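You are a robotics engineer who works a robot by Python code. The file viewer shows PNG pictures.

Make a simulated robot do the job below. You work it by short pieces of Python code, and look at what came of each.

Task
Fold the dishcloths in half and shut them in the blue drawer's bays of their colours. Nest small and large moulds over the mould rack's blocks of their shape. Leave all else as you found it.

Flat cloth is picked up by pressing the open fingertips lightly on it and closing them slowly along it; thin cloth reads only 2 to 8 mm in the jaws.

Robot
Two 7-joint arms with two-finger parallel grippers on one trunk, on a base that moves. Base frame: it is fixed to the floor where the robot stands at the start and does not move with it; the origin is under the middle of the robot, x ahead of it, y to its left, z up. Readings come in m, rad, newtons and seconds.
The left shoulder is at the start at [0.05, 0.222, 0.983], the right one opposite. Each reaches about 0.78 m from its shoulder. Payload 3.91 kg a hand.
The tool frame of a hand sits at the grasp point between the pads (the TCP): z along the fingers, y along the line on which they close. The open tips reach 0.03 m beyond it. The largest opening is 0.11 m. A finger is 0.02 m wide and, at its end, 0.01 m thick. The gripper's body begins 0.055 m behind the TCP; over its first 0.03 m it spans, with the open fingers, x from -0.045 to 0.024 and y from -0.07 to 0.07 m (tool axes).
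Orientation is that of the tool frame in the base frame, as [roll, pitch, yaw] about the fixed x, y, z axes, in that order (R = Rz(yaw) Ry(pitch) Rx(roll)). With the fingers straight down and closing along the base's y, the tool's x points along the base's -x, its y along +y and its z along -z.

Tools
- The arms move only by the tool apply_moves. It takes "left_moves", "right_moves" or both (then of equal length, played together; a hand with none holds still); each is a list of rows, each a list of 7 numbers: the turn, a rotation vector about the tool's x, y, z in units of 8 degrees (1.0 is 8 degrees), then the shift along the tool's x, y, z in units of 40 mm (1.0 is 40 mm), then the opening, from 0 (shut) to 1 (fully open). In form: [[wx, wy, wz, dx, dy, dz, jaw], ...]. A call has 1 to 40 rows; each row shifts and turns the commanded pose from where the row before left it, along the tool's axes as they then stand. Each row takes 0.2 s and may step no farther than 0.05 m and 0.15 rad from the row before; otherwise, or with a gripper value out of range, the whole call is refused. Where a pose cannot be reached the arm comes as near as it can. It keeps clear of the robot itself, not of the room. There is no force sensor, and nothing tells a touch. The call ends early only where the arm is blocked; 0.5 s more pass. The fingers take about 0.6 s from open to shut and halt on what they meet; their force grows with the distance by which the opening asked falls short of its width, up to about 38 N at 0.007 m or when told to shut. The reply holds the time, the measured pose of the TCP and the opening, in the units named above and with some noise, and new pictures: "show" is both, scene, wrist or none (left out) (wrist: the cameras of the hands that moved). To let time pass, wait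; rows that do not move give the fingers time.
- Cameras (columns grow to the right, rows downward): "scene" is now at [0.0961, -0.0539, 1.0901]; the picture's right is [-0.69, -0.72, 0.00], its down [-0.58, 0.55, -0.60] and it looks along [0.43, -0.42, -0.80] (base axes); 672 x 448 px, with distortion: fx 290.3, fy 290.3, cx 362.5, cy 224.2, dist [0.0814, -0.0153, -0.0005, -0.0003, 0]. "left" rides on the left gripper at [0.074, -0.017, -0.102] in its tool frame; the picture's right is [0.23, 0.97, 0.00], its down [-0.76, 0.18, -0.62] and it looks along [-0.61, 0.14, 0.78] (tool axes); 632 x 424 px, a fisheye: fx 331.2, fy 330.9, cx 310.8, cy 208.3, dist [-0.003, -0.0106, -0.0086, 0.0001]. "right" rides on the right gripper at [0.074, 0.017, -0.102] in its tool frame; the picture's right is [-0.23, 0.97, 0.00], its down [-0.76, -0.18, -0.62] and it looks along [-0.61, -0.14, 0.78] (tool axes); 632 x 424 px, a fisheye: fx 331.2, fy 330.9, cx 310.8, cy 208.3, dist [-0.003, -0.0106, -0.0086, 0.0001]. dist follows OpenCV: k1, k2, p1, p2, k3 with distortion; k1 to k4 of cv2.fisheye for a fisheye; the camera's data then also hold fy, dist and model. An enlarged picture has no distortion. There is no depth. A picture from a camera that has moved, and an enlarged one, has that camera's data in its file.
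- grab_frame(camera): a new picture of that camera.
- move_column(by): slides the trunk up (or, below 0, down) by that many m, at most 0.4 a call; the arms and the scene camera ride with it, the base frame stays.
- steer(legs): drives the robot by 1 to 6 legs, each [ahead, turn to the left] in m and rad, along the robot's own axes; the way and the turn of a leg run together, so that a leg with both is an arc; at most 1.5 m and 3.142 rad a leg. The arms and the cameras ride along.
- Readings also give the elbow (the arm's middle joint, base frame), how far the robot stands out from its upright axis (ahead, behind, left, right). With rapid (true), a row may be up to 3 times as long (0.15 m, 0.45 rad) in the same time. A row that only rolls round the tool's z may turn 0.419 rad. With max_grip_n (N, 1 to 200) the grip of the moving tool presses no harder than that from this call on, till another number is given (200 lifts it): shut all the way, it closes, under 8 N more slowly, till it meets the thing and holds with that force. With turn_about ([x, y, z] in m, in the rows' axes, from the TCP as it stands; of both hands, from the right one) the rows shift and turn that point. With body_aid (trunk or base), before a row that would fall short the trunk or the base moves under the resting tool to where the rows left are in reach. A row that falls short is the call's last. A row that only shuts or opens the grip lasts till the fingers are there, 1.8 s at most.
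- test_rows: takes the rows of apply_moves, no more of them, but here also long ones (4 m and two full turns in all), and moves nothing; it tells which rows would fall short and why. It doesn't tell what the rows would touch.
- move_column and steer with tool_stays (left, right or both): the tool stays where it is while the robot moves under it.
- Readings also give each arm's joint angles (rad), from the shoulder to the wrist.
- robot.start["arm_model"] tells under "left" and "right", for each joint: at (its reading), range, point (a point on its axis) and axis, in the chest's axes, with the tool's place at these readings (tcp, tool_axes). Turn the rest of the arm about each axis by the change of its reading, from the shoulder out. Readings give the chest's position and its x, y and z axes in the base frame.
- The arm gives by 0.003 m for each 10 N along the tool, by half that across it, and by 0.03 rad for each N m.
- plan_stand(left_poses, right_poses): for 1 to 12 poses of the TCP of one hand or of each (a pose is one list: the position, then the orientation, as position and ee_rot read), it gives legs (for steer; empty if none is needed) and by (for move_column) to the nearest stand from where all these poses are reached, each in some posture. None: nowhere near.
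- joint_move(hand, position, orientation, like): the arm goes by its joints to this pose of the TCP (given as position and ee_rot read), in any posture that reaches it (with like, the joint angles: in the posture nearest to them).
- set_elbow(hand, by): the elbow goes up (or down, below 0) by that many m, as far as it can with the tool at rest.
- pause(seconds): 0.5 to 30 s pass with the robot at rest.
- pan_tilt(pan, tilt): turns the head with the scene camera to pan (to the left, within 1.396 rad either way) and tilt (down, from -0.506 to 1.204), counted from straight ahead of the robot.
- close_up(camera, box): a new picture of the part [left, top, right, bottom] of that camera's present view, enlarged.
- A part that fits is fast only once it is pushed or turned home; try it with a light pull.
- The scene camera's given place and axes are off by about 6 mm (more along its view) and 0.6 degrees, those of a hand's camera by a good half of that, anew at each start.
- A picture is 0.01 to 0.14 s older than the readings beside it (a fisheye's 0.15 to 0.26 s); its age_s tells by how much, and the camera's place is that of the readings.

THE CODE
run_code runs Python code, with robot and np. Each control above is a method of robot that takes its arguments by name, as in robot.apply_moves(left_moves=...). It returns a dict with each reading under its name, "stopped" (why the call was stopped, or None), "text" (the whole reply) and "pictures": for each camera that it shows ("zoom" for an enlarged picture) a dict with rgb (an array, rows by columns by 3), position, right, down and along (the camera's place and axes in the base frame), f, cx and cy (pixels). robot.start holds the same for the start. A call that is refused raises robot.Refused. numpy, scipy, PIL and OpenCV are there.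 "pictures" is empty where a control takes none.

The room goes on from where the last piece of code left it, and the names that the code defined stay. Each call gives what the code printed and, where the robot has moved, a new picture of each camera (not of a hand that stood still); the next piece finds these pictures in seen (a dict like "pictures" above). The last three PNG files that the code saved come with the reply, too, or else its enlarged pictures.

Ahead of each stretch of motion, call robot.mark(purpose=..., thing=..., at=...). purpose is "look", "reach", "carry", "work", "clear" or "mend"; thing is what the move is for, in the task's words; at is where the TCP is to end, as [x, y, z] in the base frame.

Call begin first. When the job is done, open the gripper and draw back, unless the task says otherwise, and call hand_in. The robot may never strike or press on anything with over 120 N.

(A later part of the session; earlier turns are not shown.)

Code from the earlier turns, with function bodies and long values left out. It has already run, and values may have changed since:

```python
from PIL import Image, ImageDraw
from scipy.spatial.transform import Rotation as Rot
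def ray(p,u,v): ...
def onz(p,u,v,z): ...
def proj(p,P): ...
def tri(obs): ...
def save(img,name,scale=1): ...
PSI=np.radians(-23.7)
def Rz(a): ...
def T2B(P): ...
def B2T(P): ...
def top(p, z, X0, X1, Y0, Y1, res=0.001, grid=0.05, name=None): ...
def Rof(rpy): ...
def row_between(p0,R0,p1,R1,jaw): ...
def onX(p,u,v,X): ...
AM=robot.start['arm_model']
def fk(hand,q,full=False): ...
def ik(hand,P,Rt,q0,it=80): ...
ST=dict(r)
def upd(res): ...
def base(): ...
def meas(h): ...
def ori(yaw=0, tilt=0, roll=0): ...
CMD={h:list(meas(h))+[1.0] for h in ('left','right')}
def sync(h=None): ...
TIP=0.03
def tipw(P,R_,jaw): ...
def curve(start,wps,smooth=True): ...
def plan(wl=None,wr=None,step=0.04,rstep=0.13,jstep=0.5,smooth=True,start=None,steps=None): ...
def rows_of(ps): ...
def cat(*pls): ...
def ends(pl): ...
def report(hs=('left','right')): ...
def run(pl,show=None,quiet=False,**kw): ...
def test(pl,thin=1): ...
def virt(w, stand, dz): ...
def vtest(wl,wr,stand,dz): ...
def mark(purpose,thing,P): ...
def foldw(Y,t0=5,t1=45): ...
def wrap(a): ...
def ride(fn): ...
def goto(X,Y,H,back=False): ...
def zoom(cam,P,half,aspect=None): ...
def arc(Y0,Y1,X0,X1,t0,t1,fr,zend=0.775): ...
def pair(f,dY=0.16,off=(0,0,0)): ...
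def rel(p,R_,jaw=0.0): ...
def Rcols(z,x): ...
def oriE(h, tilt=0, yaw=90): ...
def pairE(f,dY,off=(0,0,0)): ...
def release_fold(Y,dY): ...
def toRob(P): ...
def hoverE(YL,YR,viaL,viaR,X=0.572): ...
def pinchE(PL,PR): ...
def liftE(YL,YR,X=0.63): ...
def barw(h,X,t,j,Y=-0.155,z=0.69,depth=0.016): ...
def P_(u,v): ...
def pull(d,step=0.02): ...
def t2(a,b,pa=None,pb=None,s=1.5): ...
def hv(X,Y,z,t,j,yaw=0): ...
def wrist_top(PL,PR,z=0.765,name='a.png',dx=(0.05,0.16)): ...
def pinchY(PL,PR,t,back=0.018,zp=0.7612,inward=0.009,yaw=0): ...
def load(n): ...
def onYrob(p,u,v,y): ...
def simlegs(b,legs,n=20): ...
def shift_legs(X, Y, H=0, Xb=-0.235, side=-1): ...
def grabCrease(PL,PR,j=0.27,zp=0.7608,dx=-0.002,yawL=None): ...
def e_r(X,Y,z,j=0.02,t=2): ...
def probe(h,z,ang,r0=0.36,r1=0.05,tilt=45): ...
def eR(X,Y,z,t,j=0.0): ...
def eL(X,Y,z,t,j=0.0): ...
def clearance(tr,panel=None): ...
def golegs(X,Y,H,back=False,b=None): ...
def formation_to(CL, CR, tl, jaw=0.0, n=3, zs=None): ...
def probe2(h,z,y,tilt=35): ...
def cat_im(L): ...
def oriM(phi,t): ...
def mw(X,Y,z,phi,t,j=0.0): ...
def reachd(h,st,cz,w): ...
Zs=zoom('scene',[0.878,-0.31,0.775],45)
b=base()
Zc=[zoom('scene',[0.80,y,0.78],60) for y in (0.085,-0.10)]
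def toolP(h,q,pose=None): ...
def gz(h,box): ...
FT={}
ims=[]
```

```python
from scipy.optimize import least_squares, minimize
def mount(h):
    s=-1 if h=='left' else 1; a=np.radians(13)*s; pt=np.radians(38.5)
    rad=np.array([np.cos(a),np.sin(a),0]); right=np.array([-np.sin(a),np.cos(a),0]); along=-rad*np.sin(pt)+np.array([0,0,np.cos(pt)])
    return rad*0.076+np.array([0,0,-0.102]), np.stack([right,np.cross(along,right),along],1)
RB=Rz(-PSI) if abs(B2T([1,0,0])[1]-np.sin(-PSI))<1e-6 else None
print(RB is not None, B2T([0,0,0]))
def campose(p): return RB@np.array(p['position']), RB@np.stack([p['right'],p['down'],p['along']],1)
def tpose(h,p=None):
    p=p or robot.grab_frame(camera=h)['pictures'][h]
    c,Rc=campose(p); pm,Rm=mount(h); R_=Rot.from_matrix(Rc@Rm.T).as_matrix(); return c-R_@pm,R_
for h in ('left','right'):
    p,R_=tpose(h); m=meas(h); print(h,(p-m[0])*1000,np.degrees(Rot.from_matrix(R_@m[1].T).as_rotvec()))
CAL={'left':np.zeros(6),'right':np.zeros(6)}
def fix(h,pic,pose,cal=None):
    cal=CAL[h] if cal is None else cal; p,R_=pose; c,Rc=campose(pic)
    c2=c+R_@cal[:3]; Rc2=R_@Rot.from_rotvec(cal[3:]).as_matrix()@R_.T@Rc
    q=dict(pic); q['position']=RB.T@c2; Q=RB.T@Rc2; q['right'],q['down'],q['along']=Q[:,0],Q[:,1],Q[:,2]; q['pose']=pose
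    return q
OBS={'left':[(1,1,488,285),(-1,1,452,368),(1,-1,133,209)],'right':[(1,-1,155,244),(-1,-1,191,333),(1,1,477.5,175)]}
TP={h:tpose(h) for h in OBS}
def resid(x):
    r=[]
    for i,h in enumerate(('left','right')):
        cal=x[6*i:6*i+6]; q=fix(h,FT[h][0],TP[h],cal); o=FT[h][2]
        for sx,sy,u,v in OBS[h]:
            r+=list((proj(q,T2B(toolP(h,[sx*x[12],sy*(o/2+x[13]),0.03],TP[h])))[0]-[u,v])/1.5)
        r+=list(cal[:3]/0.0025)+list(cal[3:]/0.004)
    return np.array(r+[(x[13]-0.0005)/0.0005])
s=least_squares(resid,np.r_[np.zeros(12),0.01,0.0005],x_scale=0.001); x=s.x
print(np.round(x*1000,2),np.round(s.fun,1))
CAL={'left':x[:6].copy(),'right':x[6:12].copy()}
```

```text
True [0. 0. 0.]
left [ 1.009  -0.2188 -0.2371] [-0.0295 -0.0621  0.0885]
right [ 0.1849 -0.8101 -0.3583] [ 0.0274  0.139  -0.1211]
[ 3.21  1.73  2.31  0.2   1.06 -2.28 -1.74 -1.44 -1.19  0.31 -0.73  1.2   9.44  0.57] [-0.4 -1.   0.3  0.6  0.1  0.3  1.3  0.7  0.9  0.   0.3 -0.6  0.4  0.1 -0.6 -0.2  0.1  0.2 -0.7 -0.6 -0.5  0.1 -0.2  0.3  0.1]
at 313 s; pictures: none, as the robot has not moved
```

```python
def sync2(h):
    CMD[h][0],CMD[h][1]=tpose(h)
def look(h,P,half=70):
    p=robot.grab_frame(camera=h)['pictures'][h]; pose=tpose(h,p)
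    u,v=proj(fix(h,p,pose),T2B(P))[0]; u=np.clip(u,half,632-half); v=np.clip(v,half,424-half)
    z=robot.close_up(camera=h,box=[int(u-half),int(v-half),int(u+half),int(v+half)])['pictures']['zoom']
    q=fix(h,z,pose); q['raw']=z; return q
def rep2(h):
    p,R_=tpose(h); print(h,'tip',(p+TIP*R_[:,2]).round(4),'err mm',((p-CMD[h][0])*1000).round(1),'rot',np.degrees(Rot.from_matrix(R_@CMD[h][1].T).as_rotvec()).round(2),'open',ST[h+'_opening'])
def gw(C,phi,t,j,back=0.0,zb=0.76,off=(0,0)):
    # grasp pose for a mould standing at C on level zb; off: (along phi, to its left)
    R_=oriM(phi,t); zt=zb+0.0035+0.0095*np.sin(np.radians(t)); e=Rz(np.radians(phi))
    P=np.array([C[0],C[1],zt])+e@np.array([(zb+0.015-zt)*np.tan(np.radians(t))+off[0],off[1],0])
    return tipw(P-back*R_[:,2],R_,j)
sync2('left'); sync2('right')
w=gw((0.882,-0.315),35,22,0.5,back=0.045)
pl=plan(None,[mw(0.80,-0.32,0.865,32,22,0.5),w],step=0.035)
t=test(pl);print(t)
if 'every' in t:
    mark('reach','small square mould',gw((0.882,-0.315),35,22,0.5)[0]); run(pl); rep2('right')
    Q=look('right',[0.882,-0.315,0.775],70); save(Q,'a.png')
    top(Q,0.783,0.84,0.92,-0.355,-0.275,0.0001,0.01,'b.png')
```

```text
right hand would fall short: row 3, 4, 5, 6, 7 (row 3: joint 7 at its end (1 is at the shoulder); short by 0.019 m and 0.017 rad; another posture of the arm reaches the last pose; with body_aid the robot looks for a place from which the rows are in reach)
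at 313 s; pictures: scene
```

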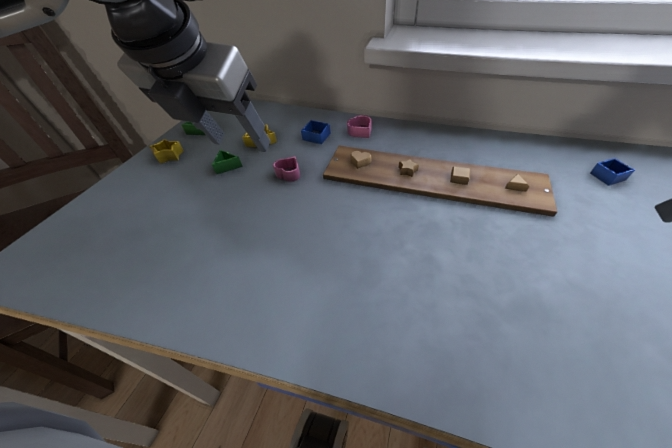

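```python
print(ST['left_joint angles'],ST['right_joint angles'],ST['left_elbow'],ST['right_elbow'])
print(np.round(AM['right']['range'],2).tolist())
def toChest(w):
    c=np.array(ST['chest position']); A=np.array(ST['chest axes']).T
    return A.T@(T2B(w[0])-c), A.T@RB.T@w[1]
for h in ('left','right'):
    P,Rt=toChest(tuple(CMD[h])); p,R_=fk(h,ST[h+'_joint angles']); print(h,(P-p).round(4),np.degrees(Rot.from_matrix(Rt@R_.T).as_rotvec()).round(1))
rng=np.random.default_rng(0)
def sols(h,w,n=60):
    P,Rt=toChest(w); rg=np.array(AM[h]['range']); out=[]
    for k in range(n):
        q,e=ik(h,P,Rt,rng.uniform(rg[:,0],rg[:,1]),60)
        if e<1e-3:
            el=fk(h,q,True)[3][3]; out.append(np.r_[q,el[2],el[1],min((q-rg[:,0]).min(),(rg[:,1]-q).min())])
    return np.array(out)
S=sols('right',gw((0.882,-0.315),35,22,0.5))
print(np.round(S[np.argsort(S[:,7])],2))
```

```text
[1.66, 1.199, -1.372, 2.119, 1.471, -1.585, -2.231] [2.215, 1.204, -2.028, 2.087, 1.695, -1.272, -2.723] [0.5715, 0.2733, 1.0233] [0.1553, -0.6198, 1.0716]
[[-1.15, 2.97], [-0.4, 2.57], [-2.57, 2.57], [0.03, 2.51], [-2.86, 2.86], [-2.01, 2.01], [-3.0, 3.0]]
left [ 0.0012  0.0003 -0.0001] [-0.1 -0.1  0.2]
right [-0.0002 -0.0011 -0.0009] [-0.   0.1 -0.1]
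[[ 1.05  0.26 -0.    0.91 -2.73  1.68 -0.72 -0.13 -0.3   0.13]
 [ 1.07  0.12  0.29  0.91  0.1  -1.72  2.28 -0.13 -0.26  0.29]
 [ 1.09  0.07  0.41  0.91 -0.03 -1.72  2.22 -0.12 -0.25  0.29]
 [ 1.06  0.37 -0.23  0.91 -2.5   1.63 -0.62 -0.12 -0.33  0.36]
 [ 1.06  0.38 -0.25  0.91 -2.48  1.62 -0.61 -0.12 -0.33  0.38]
 [ 1.09  0.45 -0.42  0.91 -2.32  1.57 -0.55 -0.11 -0.34  0.44]
 [ 1.14 -0.03  0.65  0.91  2.86  1.7  -1.03 -0.11 -0.23  0.  ]
 [ 1.15 -0.03  0.66  0.91  2.84  1.7  -1.04 -0.11 -0.22  0.02]
 [ 1.21 -0.1   0.87  0.91 -0.51 -1.66  2.01 -0.09 -0.21  0.3 ]
 [ 1.24 -0.12  0.94  0.91  2.56  1.64 -1.16 -0.09 -0.2   0.28]
 [ 1.24 -0.12  0.94  0.91 -0.58 -1.64  1.98 -0.09 -0.2   0.28]
 [ 1.2   0.58 -0.82  0.91 -1.99  1.43 -0.46 -0.08 -0.37  0.58]
 [ 1.26 -0.14  0.99  0.91 -0.63 -1.63  1.96 -0.08 -0.2   0.27]
 [ 1.33 -0.18  1.18  0.91 -0.8  -1.57  1.89 -0.06 -0.19  0.23]
 [ 1.34 -0.18  1.2   0.91  2.32  1.57 -1.25 -0.06 -0.19  0.22]
 [ 1.33  0.65 -1.17  0.91 -1.72  1.3  -0.42 -0.05 -0.39  0.71]
 [ 1.54  0.68 -1.64  0.91  1.77 -1.13  2.71 -0.01 -0.39  0.29]
 [ 1.54  0.68 -1.66  0.91 -1.37  1.12 -0.43 -0.01 -0.39  0.87]
 [ 1.55 -0.21  1.68  0.91  1.89  1.38 -1.36 -0.01 -0.18  0.2 ]
 [ 1.6   0.67 -1.78  0.91  1.87 -1.08  2.7   0.   -0.39  0.3 ]
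 [ 1.61  0.67 -1.81  0.91 -1.25  1.07 -0.44  0.01 -0.39  0.75]
 [ 1.65  0.66 -1.9   0.91 -1.18  1.04 -0.46  0.01 -0.39  0.67]
 [ 1.76  0.62 -2.18  0.91 -0.93  0.95 -0.52  0.04 -0.38  0.38]
 [ 1.77  0.61 -2.19  0.91 -0.92  0.94 -0.52  0.04 -0.38  0.37]
 [ 1.78  0.61 -2.22  0.91  2.25 -0.94  2.61  0.04 -0.38  0.35]
 [ 1.77 -0.12  2.21  0.91  1.41  1.14 -1.38  0.05 -0.2   0.28]
 [ 1.85  0.55 -2.45  0.91  2.48 -0.87  2.53  0.06 -0.37  0.12]
 [ 1.86  0.54 -2.48  0.91 -0.62  0.86 -0.63  0.06 -0.36  0.09]
 [ 1.88 -0.01  2.54  0.91 -2.09 -0.99  1.82  0.07 -0.23  0.02]
 [ 1.88 -0.01  2.54  0.91  1.06  0.99 -1.32  0.07 -0.23  0.02]]
at 313 s; pictures: none, as the robot has not moved
```

```python
w=gw((0.882,-0.315),-55,22,0.5,back=0.045)
pl=plan(None,[mw(0.80,-0.285,0.865,-25,22,0.5),w],step=0.035,rstep=0.14)
p2=plan(None,[gw((0.882,-0.315),-55,22,0.5),gw((0.882,-0.315),-55,22,0,zb=0.81),gw((0.80,-0.057),0,22,0,zb=0.81),gw((0.80,-0.057),0,22,0,zb=0.772)],start=ends(pl))
t=test(cat(pl,p2));print(t)
if 'every' in t:
    mark('reach','small square mould',gw((0.882,-0.315),-55,22,0.5)[0]); run(pl); rep2('right')
    Q=look('right',[0.882,-0.315,0.775],70); save(Q,'a.png')
    top(Q,0.783,0.84,0.92,-0.355,-0.275,0.0001,0.01,'b.png')
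```

```text
every row is in reach
["right joints allow a turn about the tool's z of: [4.712, -1.222]"]
rows 10 t 316.0
right tcp [ 0.8704 -0.2914  0.8378] tip [ 0.8769 -0.3006  0.81  ] err mm [2.7 3.2 1.2] rot deg [-0.   0.   0.1] open 0.0546
right tip [ 0.8754 -0.3007  0.8091] err mm [1.2 3.1 0.3] rot [-0.08 -0.1  -0.05] open 0.0546
at 316 s; pictures: scene, right, a.png, b.png
```

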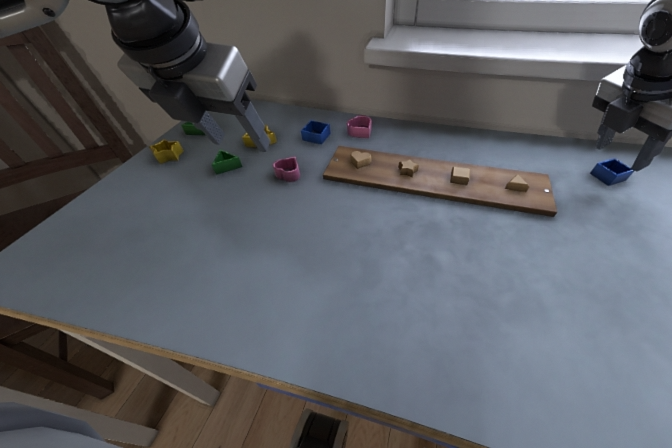

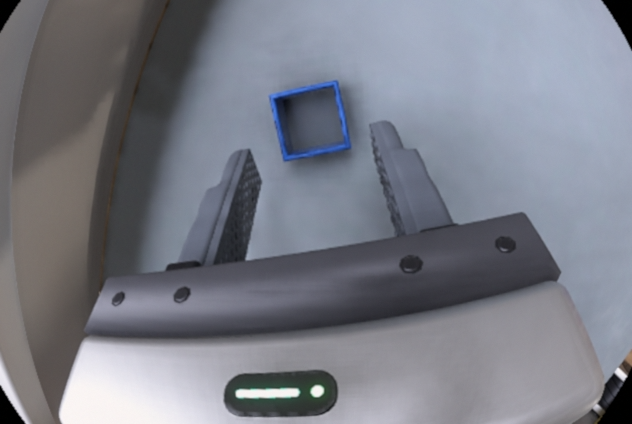

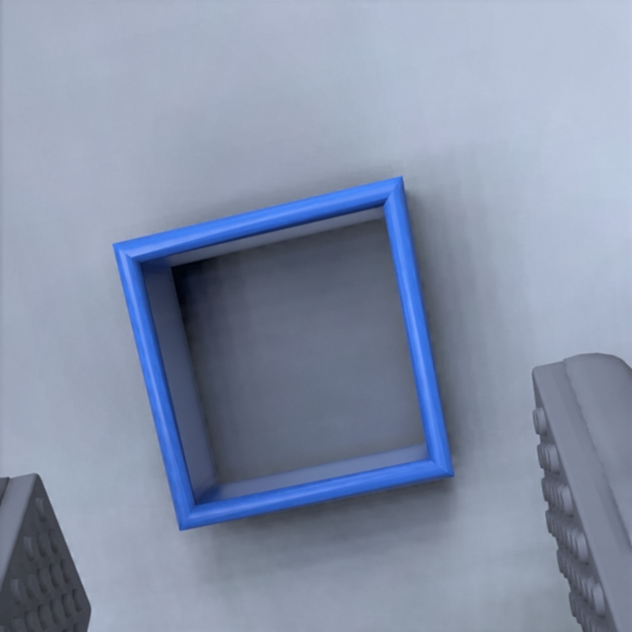

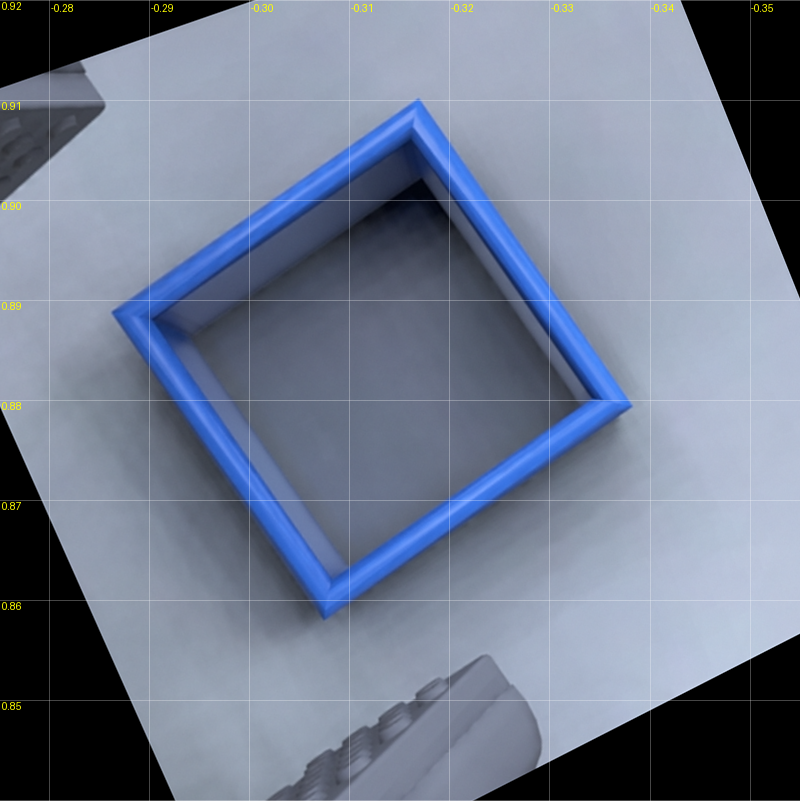

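```python
def descend_grip(h,C,phi,t,j,thing,off=(0,0),N=12):
    sync2(h); w=gw(C,phi,t,j,off=off); w1=gw(C,phi,t,j,back=0.02,off=off)
    A=lambda W,**k: plan(W if h=='left' else None,W if h=='right' else None,**k)
    p1=A([w1,w],steps=[0.015,0.01])
    tt=test(p1)
    if 'every' not in tt: print(tt); return False
    mark('reach',thing,w[0]); run(p1,quiet=True); rep2(h)
    run(A([(w[0],w[1],0.0)],jstep=1.0),quiet=True,max_grip_n=N); rep2(h); return True
C=(0.8841,-0.3122)
descend_grip('right',C,-55.25,22,0.44,'small square mould')
Q=look('right',[C[0],C[1],0.775],75); save(Q,'a.png')
top(Q,0.783,0.84,0.92,-0.355,-0.275,0.0001,0.01,'b.png')
```

```text
["right joints allow a turn about the tool's z of: [4.712, -1.222]"]
right tip [ 0.8856 -0.3166  0.7674] err mm [-0.4 -1.7  0.3] rot [-0.12 -0.03  0.24] open 0.0481
["right joints allow a turn about the tool's z of: [4.712, -1.222]"]
right tip [ 0.8856 -0.3166  0.7673] err mm [-0.4 -1.8  0.2] rot [-0.11 -0.03  0.24] open 0.0379
at 318 s; pictures: scene, right, a.png, b.png
```

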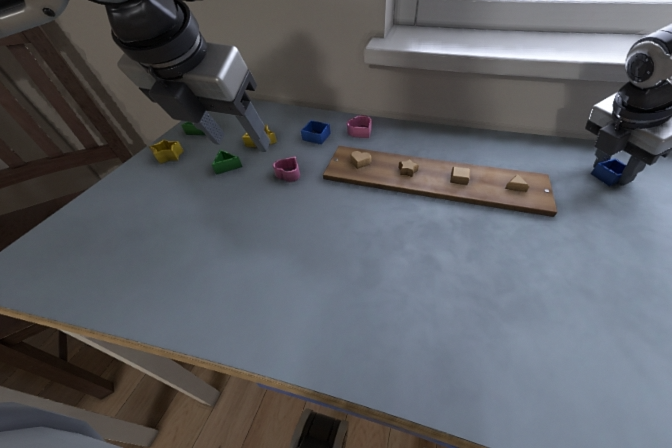

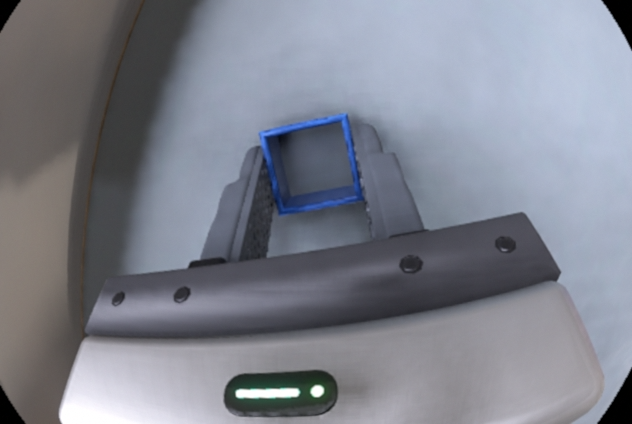

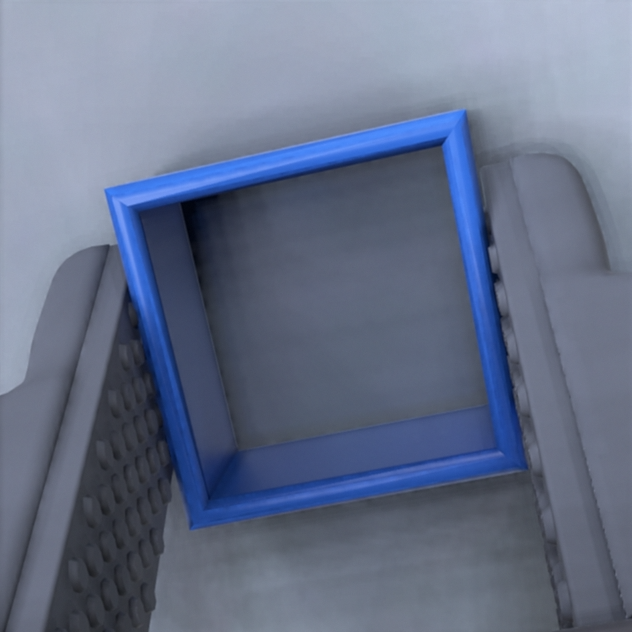

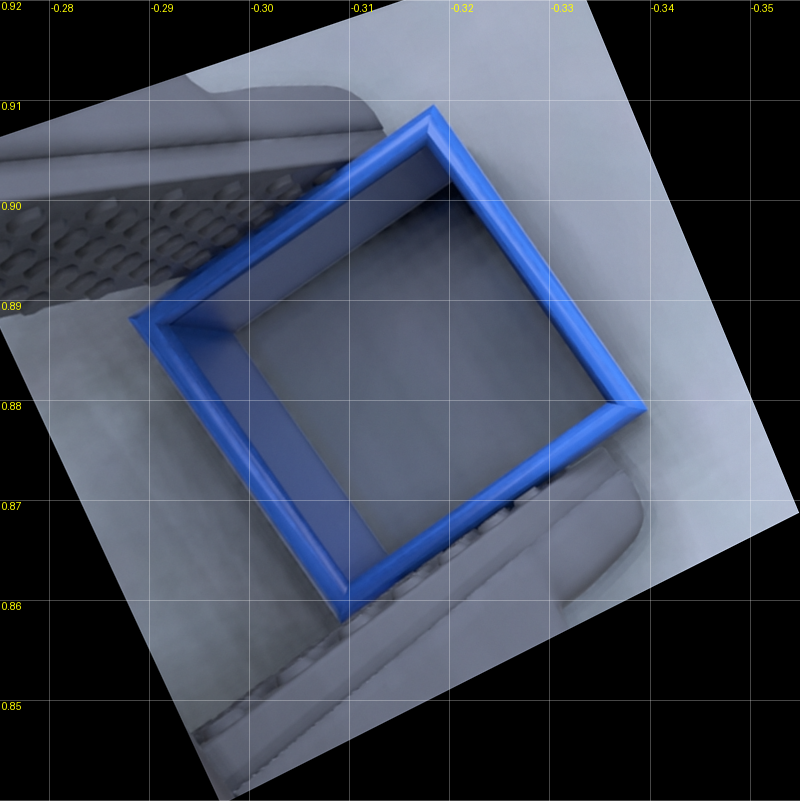

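```python
INH={}
def setinhand(h,pose,C,yaw,zb=0.76):
    p,R_=pose; INH[h]=(R_.T@(np.array([C[0],C[1],zb])-p),R_.T@Rz(np.radians(yaw)))
def mpose(h,pose=None):
    p,R_=pose or tpose(h); M=R_@INH[h][1]
    return p+R_@INH[h][0],np.degrees(np.arctan2(M[1,0],M[0,0])),np.degrees(M[:2,2])
def want(h,C,yaw,zb,j=0.0):
    R_=Rz(np.radians(yaw))@INH[h][1].T; return (np.array([C[0],C[1],zb])-R_@INH[h][0],R_,j)
def A(h,W,**k): return plan(W if h=='left' else None,W if h=='right' else None,**k)
setinhand('right',Q['pose'],(0.8837,-0.3139),-55.0)
BL={'square':np.array([0.7995,-0.0575]),'triangle':np.array([0.7995,-0.151]),'star':np.array([0.7985,0.0352]),'heart':np.array([0.803,0.1275])}
h='right'; sync2(h)
pl=A(h,[want(h,(0.882,-0.311),-55,0.79),want(h,(0.85,-0.24),-38,0.822),want(h,(0.808,-0.10),-6,0.822),want(h,BL['square'],0,0.803)],steps=[0.015,0.03,0.035,0.018])
t=test(pl);print(t)
if 'every' in t:
    mark('carry','small square mould over the square block',want(h,BL['square'],0,0.772)[0]); run(pl,quiet=True); rep2(h); print(mpose(h))
    Q=look(h,[*BL['square'],0.80],75); save(Q,'a.png')
    top(Q,0.79,0.76,0.84,-0.10,-0.02,0.0001,0.01,'b.png')
    Zq=zoom('scene',[*BL['square'],0.80],56); save(Zq,'c.png')
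```

```text
every row is in reach
["right joints allow a turn about the tool's z of: [4.887, -1.047]"]
right tip [ 0.8005 -0.0569  0.8122] err mm [-2.3  0.5  1.9] rot [ 0.26  0.12 -0.16] open 0.0378
(array([ 0.7972, -0.0568,  0.8049]), np.float64(-0.16123668510332312), array([ 0.1184, -0.2649]))
at 321 s; pictures: scene, right, a.png, b.png, c.png
```

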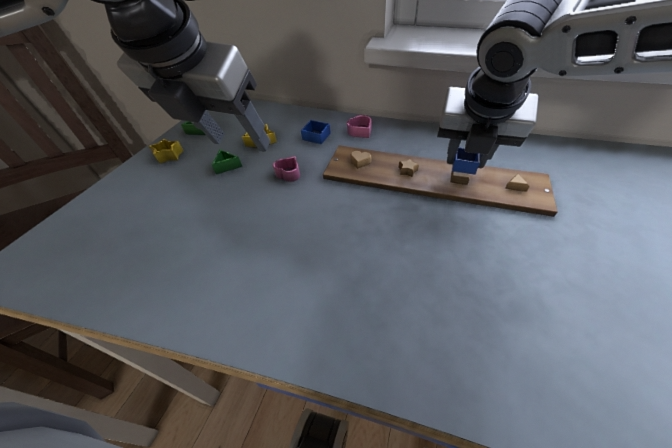

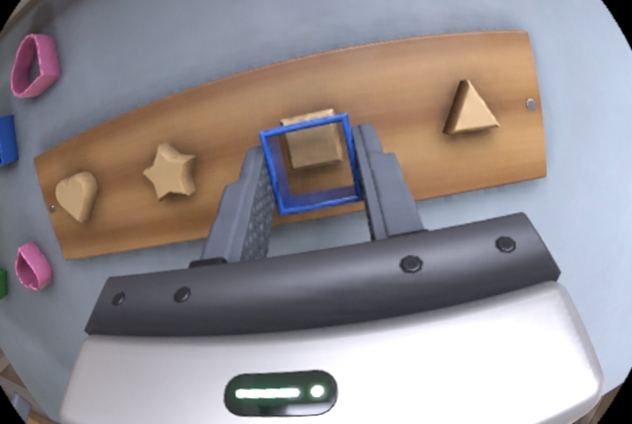

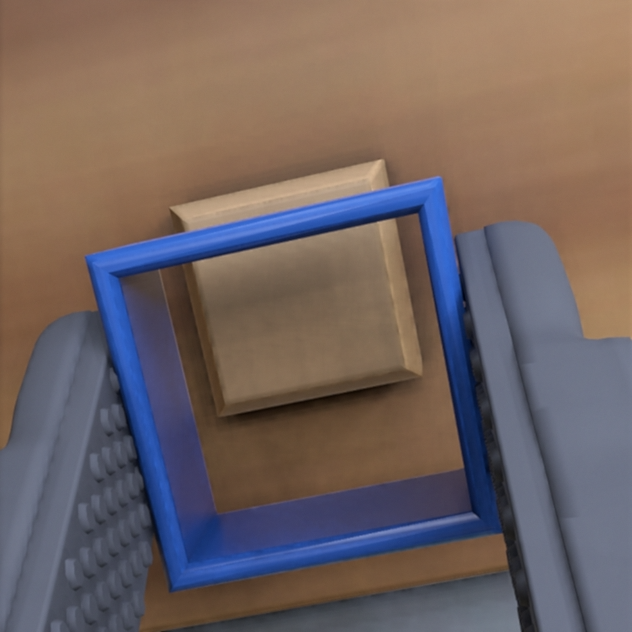

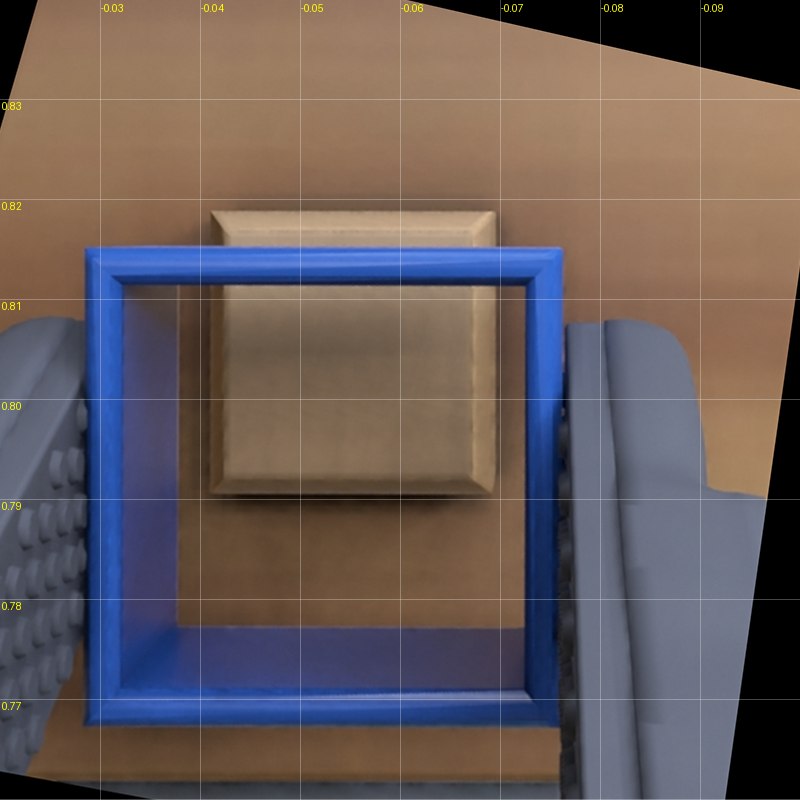

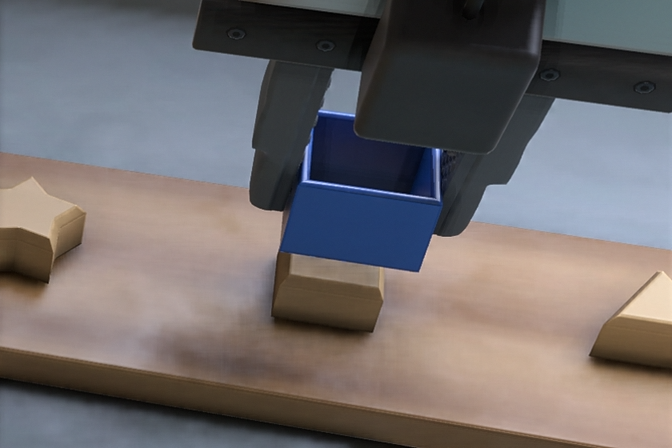

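```python
BL['square']=np.array([0.8045,-0.0552]); ZB=0.772
def stage(h,C,yaw,zs,steps):
    sync2(h); pl=A(h,[want(h,C,yaw,z) for z in zs],steps=steps)
    r=run(pl,quiet=True); m=mpose(h); print('mould at',m[0].round(4),'off mm',((m[0][:2]-C)*1000).round(1),'yaw',round(m[1],2),'lean',m[2].round(2),'open',ST[h+'_opening']); return m
m=stage(h,BL['square'],0,[0.797,0.791],[0.008,0.005])
if np.linalg.norm(m[0][:2]-BL['square'])<0.0025:
    m=stage(h,BL['square'],0,[0.785,ZB+0.001],[0.004,0.005])
Q=look(h,[*BL['square'],0.785],75); save(Q,'a.png')
Zq=zoom('scene',[*BL['square'],0.785],56); save(Zq,'c.png')
```

```text
["right joints allow a turn about the tool's z of: [4.887, -1.047]"]
mould at [ 0.805  -0.0556  0.7892] off mm [ 0.5 -0.4] yaw -0.32 lean [-0.03  0.22] open 0.0378
["right joints allow a turn about the tool's z of: [4.887, -1.047]"]
mould at [ 0.8057 -0.0565  0.7731] off mm [ 1.2 -1.3] yaw 0.21 lean [-0.   -0.27] open 0.0378
at 324 s; pictures: scene, right, a.png, c.png
```

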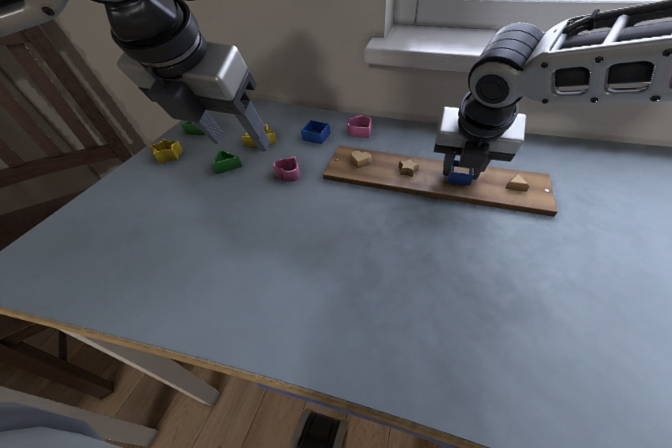

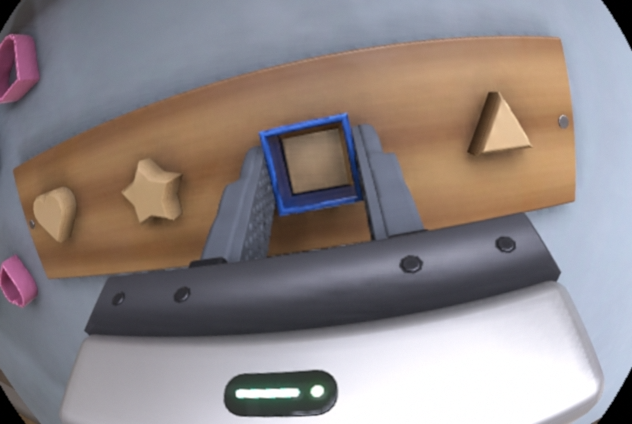

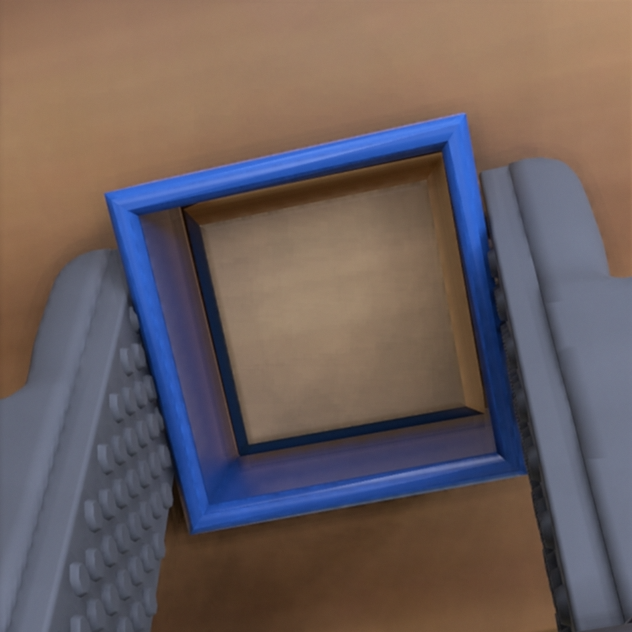

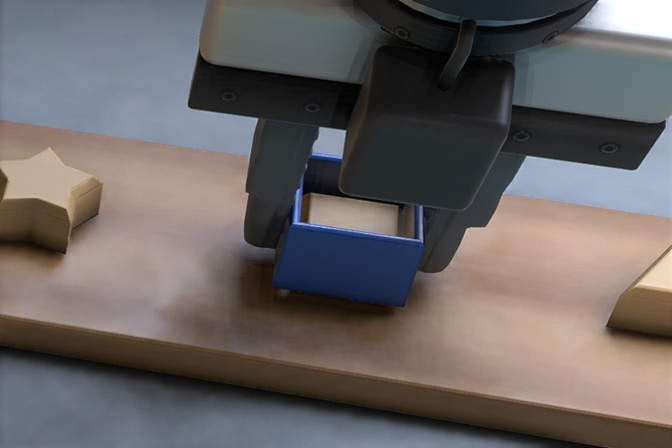

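```python
m=stage(h,BL['square'],0,[ZB-0.001],[0.004])
Q0=look(h,[*BL['square'],0.785],75)
w=tuple(CMD[h]); mark('clear','small square mould',w[0]-0.05*w[1][:,2])
run(A(h,[(w[0],w[1],0.46)],jstep=1.0),quiet=True)
Q1=look(h,[*BL['square'],0.785],75); rep2(h)
run(A(h,[(w[0]-0.015*w[1][:,2],w[1],0.46),(w[0]-0.05*w[1][:,2]+[0,0,0.005],w[1],0.46)],steps=[0.012,0.025]),quiet=True)
Q2=look(h,[*BL['square'],0.785],60)
save(cat_im([top(q,0.794,0.775,0.835,-0.085,-0.025,0.0001,0.01) for q in (Q0,Q1,Q2)]),'a.png')
RB_={k:look(h,[*BL[k],0.785],50) for k in ('star','triangle','heart')}
save(cat_im([top(RB_[k],0.788,BL[k][0]-0.025,BL[k][0]+0.035,BL[k][1]-0.03,BL[k][1]+0.03,0.0001,0.01) for k in RB_]),'b.png')
Zq=zoom('scene',[*BL['square'],0.785],56); save(Zq,'c.png')
```

```text
["right joints allow a turn about the tool's z of: [4.887, -1.047]"]
mould at [ 0.8048 -0.0555  0.7728] off mm [ 0.3 -0.3] yaw 0.13 lean [-0.07  0.3 ] open 0.0378
["right joints allow a turn about the tool's z of: [4.887, -1.047]"]
right tip [ 0.8071 -0.0546  0.7789] err mm [-0.8  0.7  0.5] rot [-0.29 -0.13  0.1 ] open 0.0504
["right joints allow a turn about the tool's z of: [4.887, -1.047]"]
at 326 s; pictures: scene, right, a.png, b.png, c.png
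```

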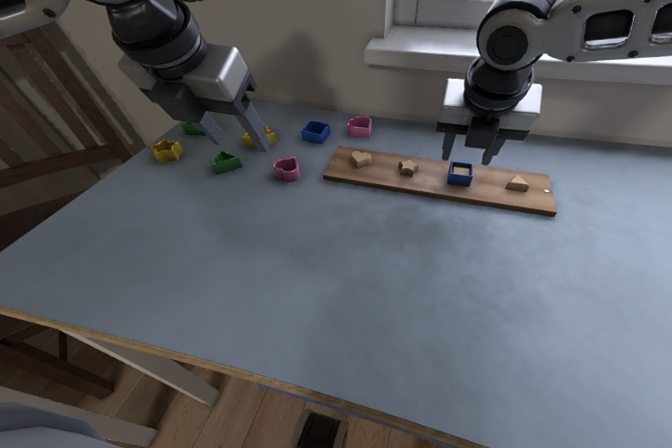

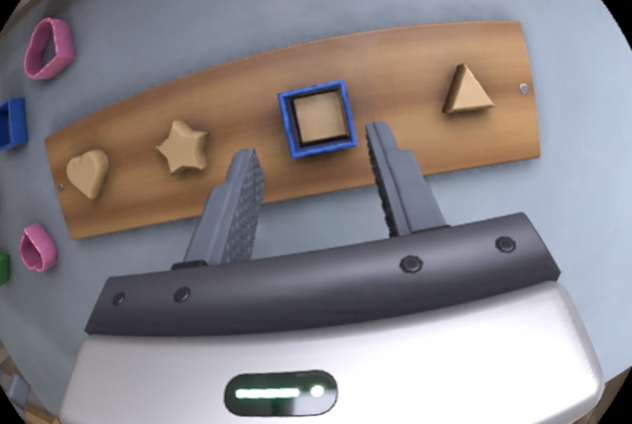

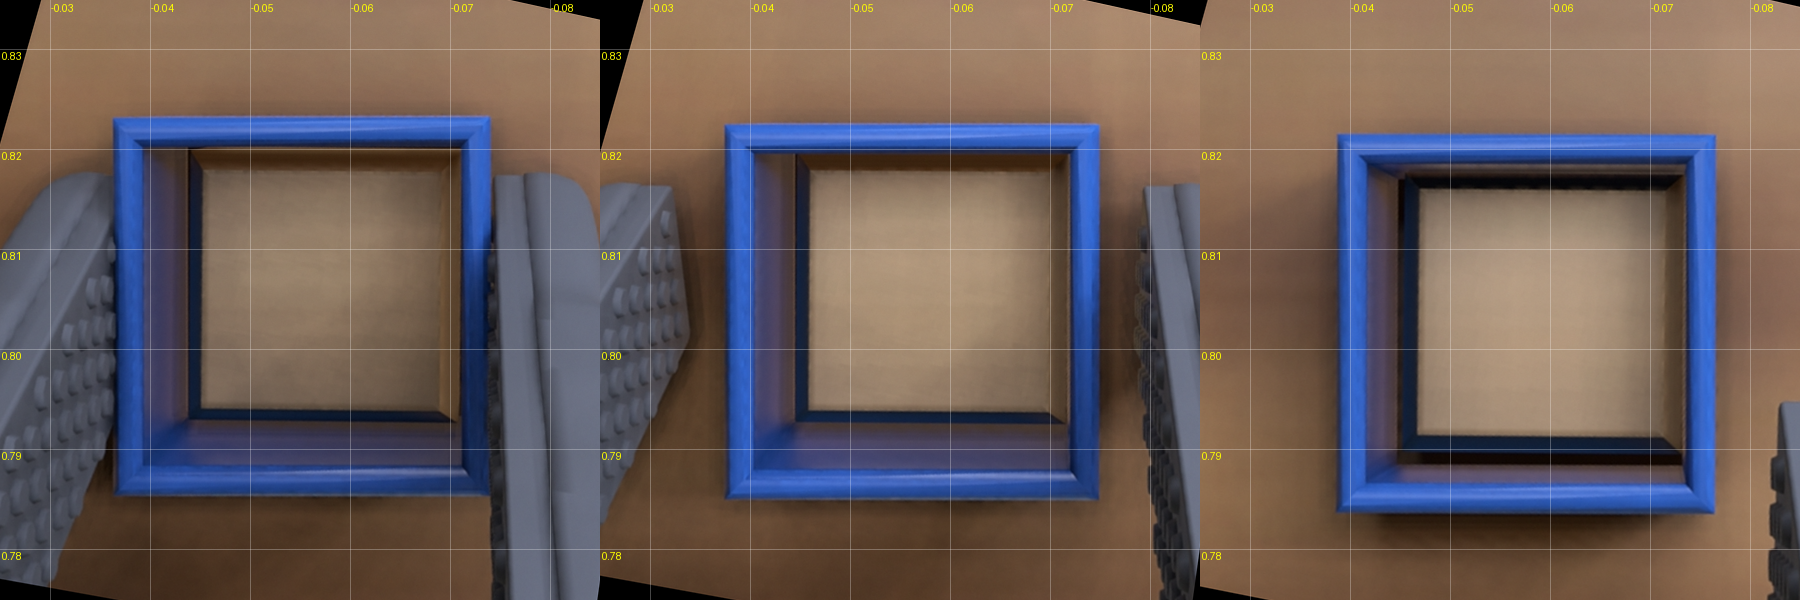

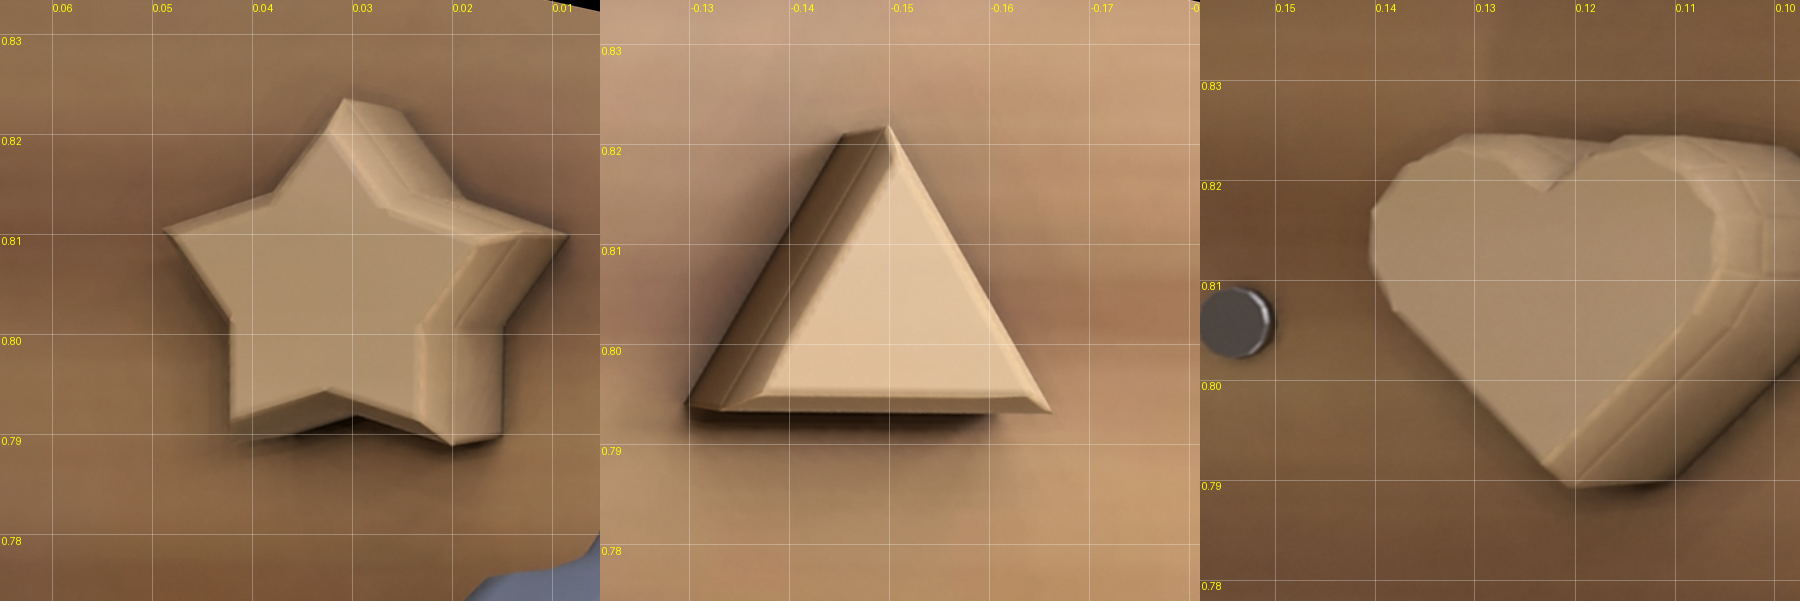

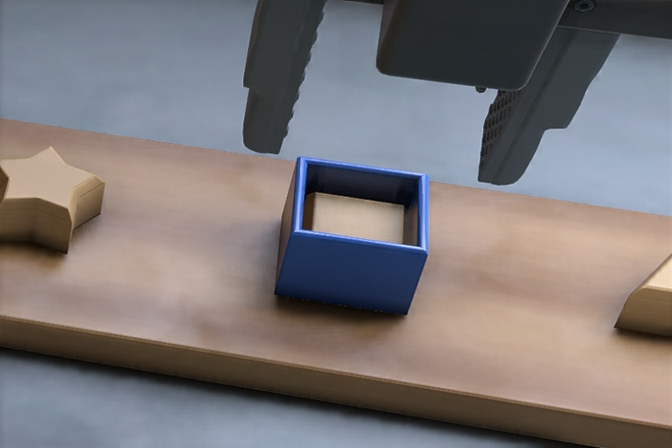

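```python
ZB=0.7705
BL.update(square=np.array([0.8035,-0.056]),triangle=np.array([0.8025,-0.1495]),star=np.array([0.8045,0.034]),heart=np.array([0.808,0.126]))
PK={'sq_l':((0.888,0.25),-6,22,'square',0),'tr_s':((0.745,0.38),14,24,'triangle',-30),'tr_l':((0.843,0.495),-20,26,'triangle',-30),
 'st_s':((0.745,0.503),52,12,'star',18),'st_l':((0.838,0.357),12,12,'star',18),'h_s':((0.753,0.257),32,5,'heart',-135),'h_s2':((0.753,0.257),122,5,'heart',-45),'h_l':((0.933,0.163),10,25,'heart',-46)}
def best(h,w,el=0.0):
    S=sols(h,w,40)
    if len(S)==0: return None
    S=S[(S[:,5]>0)&(S[:,8]>(fk(h,S[0,:7],True)[3][1][1]+fk(h,S[0,:7],True)[3][5][1])/2)]
    return None if len(S)==0 else np.round(S[np.argmin(abs(S[:,7]-el))][:8],2)
for k,(C,ph,t,bk,ph2) in PK.items():
    print(k,best('left',gw(C,ph,t,0)),best('left',gw(BL[bk],ph2,t,0,zb=ZB)))
w0=mw(0.70,0.26,0.89,-6,22,0.55); print(best('left',w0))
```

```text
sq_l [ 1.57  0.61 -1.7   1.07 -1.66  1.1   0.4  -0.  ] [ 1.59  0.01 -1.69  1.16 -1.86  1.32  1.21  0.  ]
tr_s [ 1.06  1.2  -1.06  1.77 -2.03  1.33  0.79 -0.05] [ 1.68 -0.21 -1.89  0.91 -1.53  1.02  0.64  0.02]
code11:23: RuntimeWarning: divide by zero encountered in scalar divide
  dq*=min(1,0.3/np.abs(dq).max()); q=np.clip(q+dq,rg[:,0],rg[:,1])
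tr_l [ 1.54  0.93 -1.71  0.69 -1.17  1.08 -0.68 -0.01] [ 1.61 -0.16 -1.76  0.97 -1.72  1.06  0.69  0.01]
st_s [ 1.58  1.14 -1.67  1.24 -1.71  1.37  1.02 -0.  ] [ 1.61  0.18 -1.69  1.16 -1.69  1.42  1.31  0.01]
st_l [ 1.57  0.78 -1.67  1.06 -1.62  1.3   0.51 -0.  ] [ 1.35  0.15 -1.24  1.16 -2.1   1.68  1.23 -0.06]
h_s [ 1.61  0.82 -1.71  1.53 -1.62  1.44  1.27  0.01] [ 1.54  0.34 -1.56  0.97 -1.51  1.57 -1.73 -0.01]
h_s2 [ 1.18  0.67 -1.01  1.39 -1.98  1.89  2.71 -0.08] [ 1.58  0.42 -1.63  1.16 -1.54  1.44 -0.05  0.  ]
h_l [ 1.73  0.16 -2.28  0.73 -1.23  0.92  0.73  0.03] [ 1.15  0.6  -1.02  1.49 -1.92  1.39 -0.06 -0.09]
[ 1.48  1.12 -1.15  2.02 -1.73  1.62  0.76 -0.01]
at 326 s; pictures: none, as the robot has not moved
```

```python
w=mw(0.60,-0.38,0.89,-25,15,0.46)
pl=A('right',[mw(0.765,-0.10,0.865,-4,21,0.46),w],step=0.045)
t=test(pl);print(t)
if 'every' in t:
    mark('clear','small square mould',w[0]); run(pl,quiet=True)
    w0=mw(0.72,0.26,0.885,-6,22,0.55)
    mark('reach','large square mould',gw((0.888,0.25),-6,22,0.5)[0])
    res=ride(lambda:robot.joint_move(hand='left',position=[float(x) for x in T2B(w0[0])],orientation=[float(x) for x in Rot.from_matrix(RB.T@w0[1]).as_euler('xyz')],like=[1.6,1.15,-1.4,2.0,-1.6,1.45,0.8]))
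    print(ST['left_joint angles'],ST['time'],ST['chest position']); report()
    h='left'; sync2(h)
    pl=A(h,[mw(0.82,0.255,0.86,-6,22,0.55),gw((0.888,0.25),-6,22,0.55,back=0.045)],step=0.035)
    t=test(pl);print(t)
    if 'every' in t:
        run(pl,quiet=True); rep2(h)
        Q=look(h,[0.888,0.25,0.775],70); save(Q,'a.png')
        top(Q,0.782,0.85,0.93,0.21,0.29,0.0001,0.01,'b.png')
```

```text
every row is in reach
["right joints allow a turn about the tool's z of: [4.887, -0.873]"]
[1.662, 1.103, -1.391, 1.941, -1.695, 1.508, 0.726] 333.1 [0.2153, -0.1069, 1.0046]
left tcp [0.71   0.2624 0.9135] tip [0.7212 0.2611 0.8857] err mm [0. 0. 0.] rot deg [0. 0. 0.] open 0.0602
right tcp [ 0.5953 -0.373   0.9203] tip [ 0.6024 -0.3764  0.8914] err mm [0. 0. 0.] rot deg [0. 0. 0.] open 0.0504
every row is in reach
["left joints allow a turn about the tool's z of: [3.316, -2.618]"]
left tip [0.8759 0.2494 0.809 ] err mm [ 1.6 -2.   0.2] rot [-0.12  0.18  0.39] open 0.0602
at 335 s; pictures: scene, right, left, a.png, b.png
```

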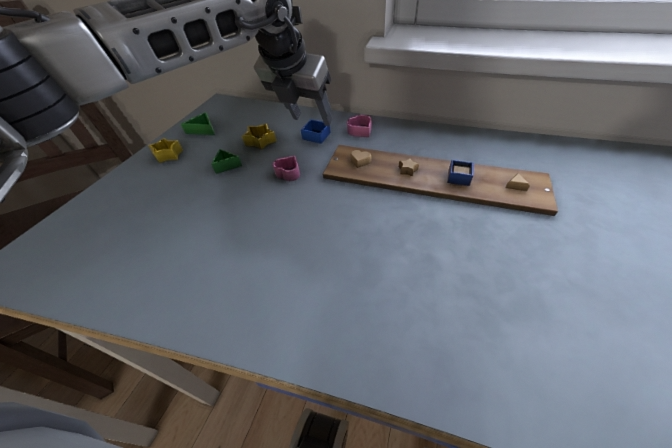

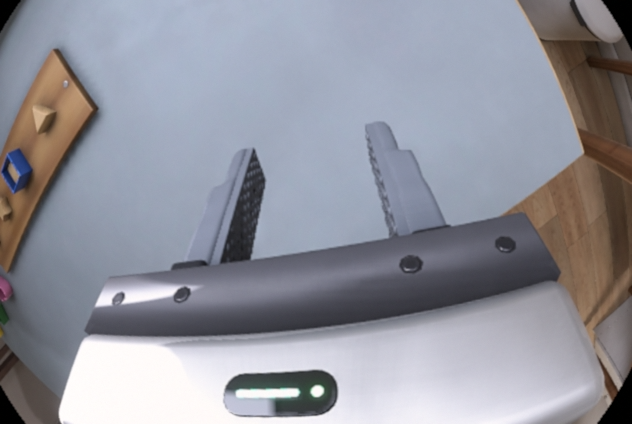

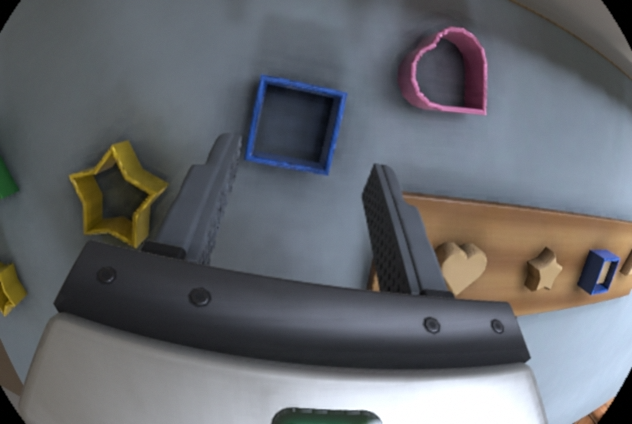

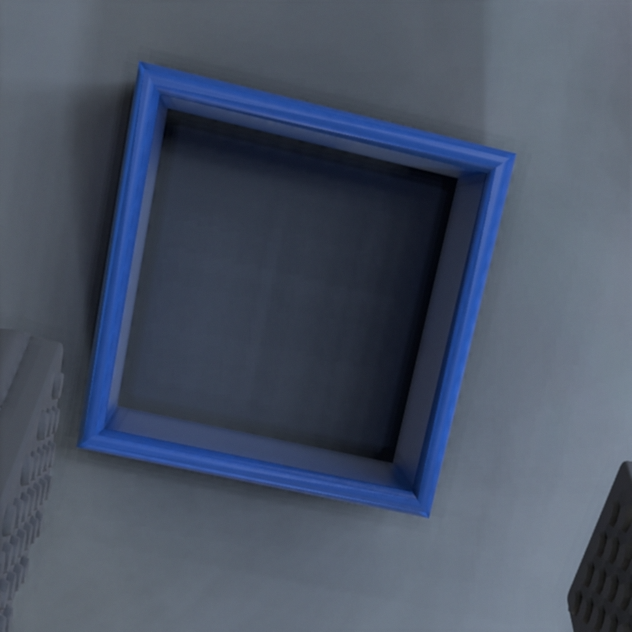

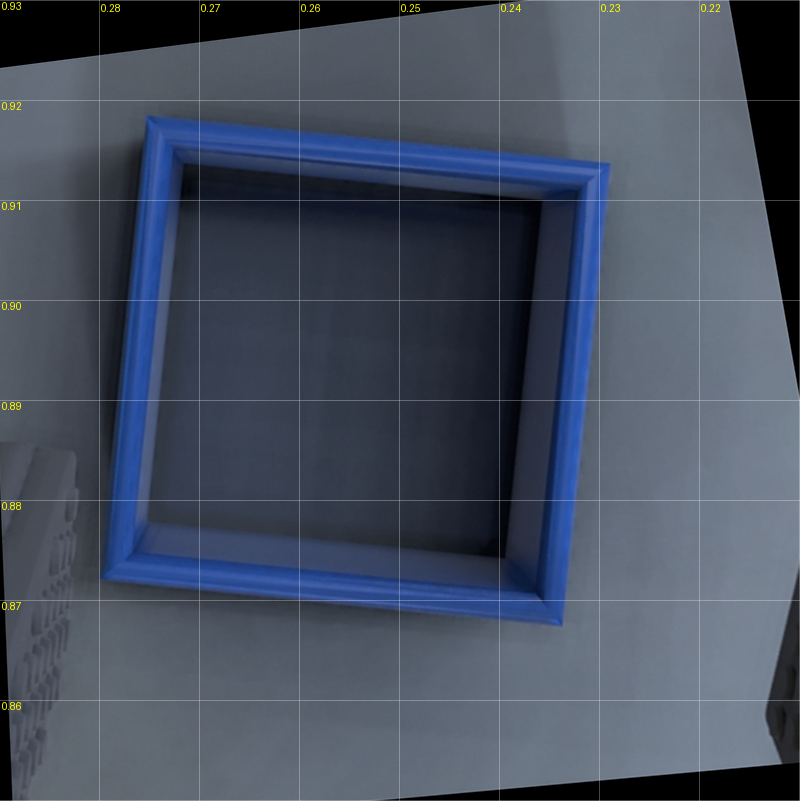

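```python
Qh=look(h,[0.935,0.165,0.775],60); Qs=look(h,[0.84,0.36,0.775],66)
save(cat_im([top(Qh,0.782,0.895,0.975,0.13,0.21,0.0001,0.01),top(Qs,0.782,0.80,0.88,0.32,0.40,0.0001,0.01)]),'c.png')
C=(0.8929,0.2545)
descend_grip(h,C,-5.8,22,0.52,'large square mould')
Q=look(h,[C[0],C[1],0.778],80); save(Q,'a.png')
top(Q,0.782,0.85,0.93,0.21,0.29,0.0001,0.01,'b.png')
```

```text
["left joints allow a turn about the tool's z of: [3.316, -2.618]"]
left tip [0.8944 0.2568 0.7673] err mm [-1.7  2.6  0.3] rot [ 0.23  0.04 -0.35] open 0.0576
["left joints allow a turn about the tool's z of: [3.316, -2.618]"]
left tip [0.8943 0.2565 0.7674] err mm [-1.7  2.3  0.4] rot [ 0.22  0.02 -0.38] open 0.0462
at 337 s; pictures: scene, left, c.png, a.png, b.png
```

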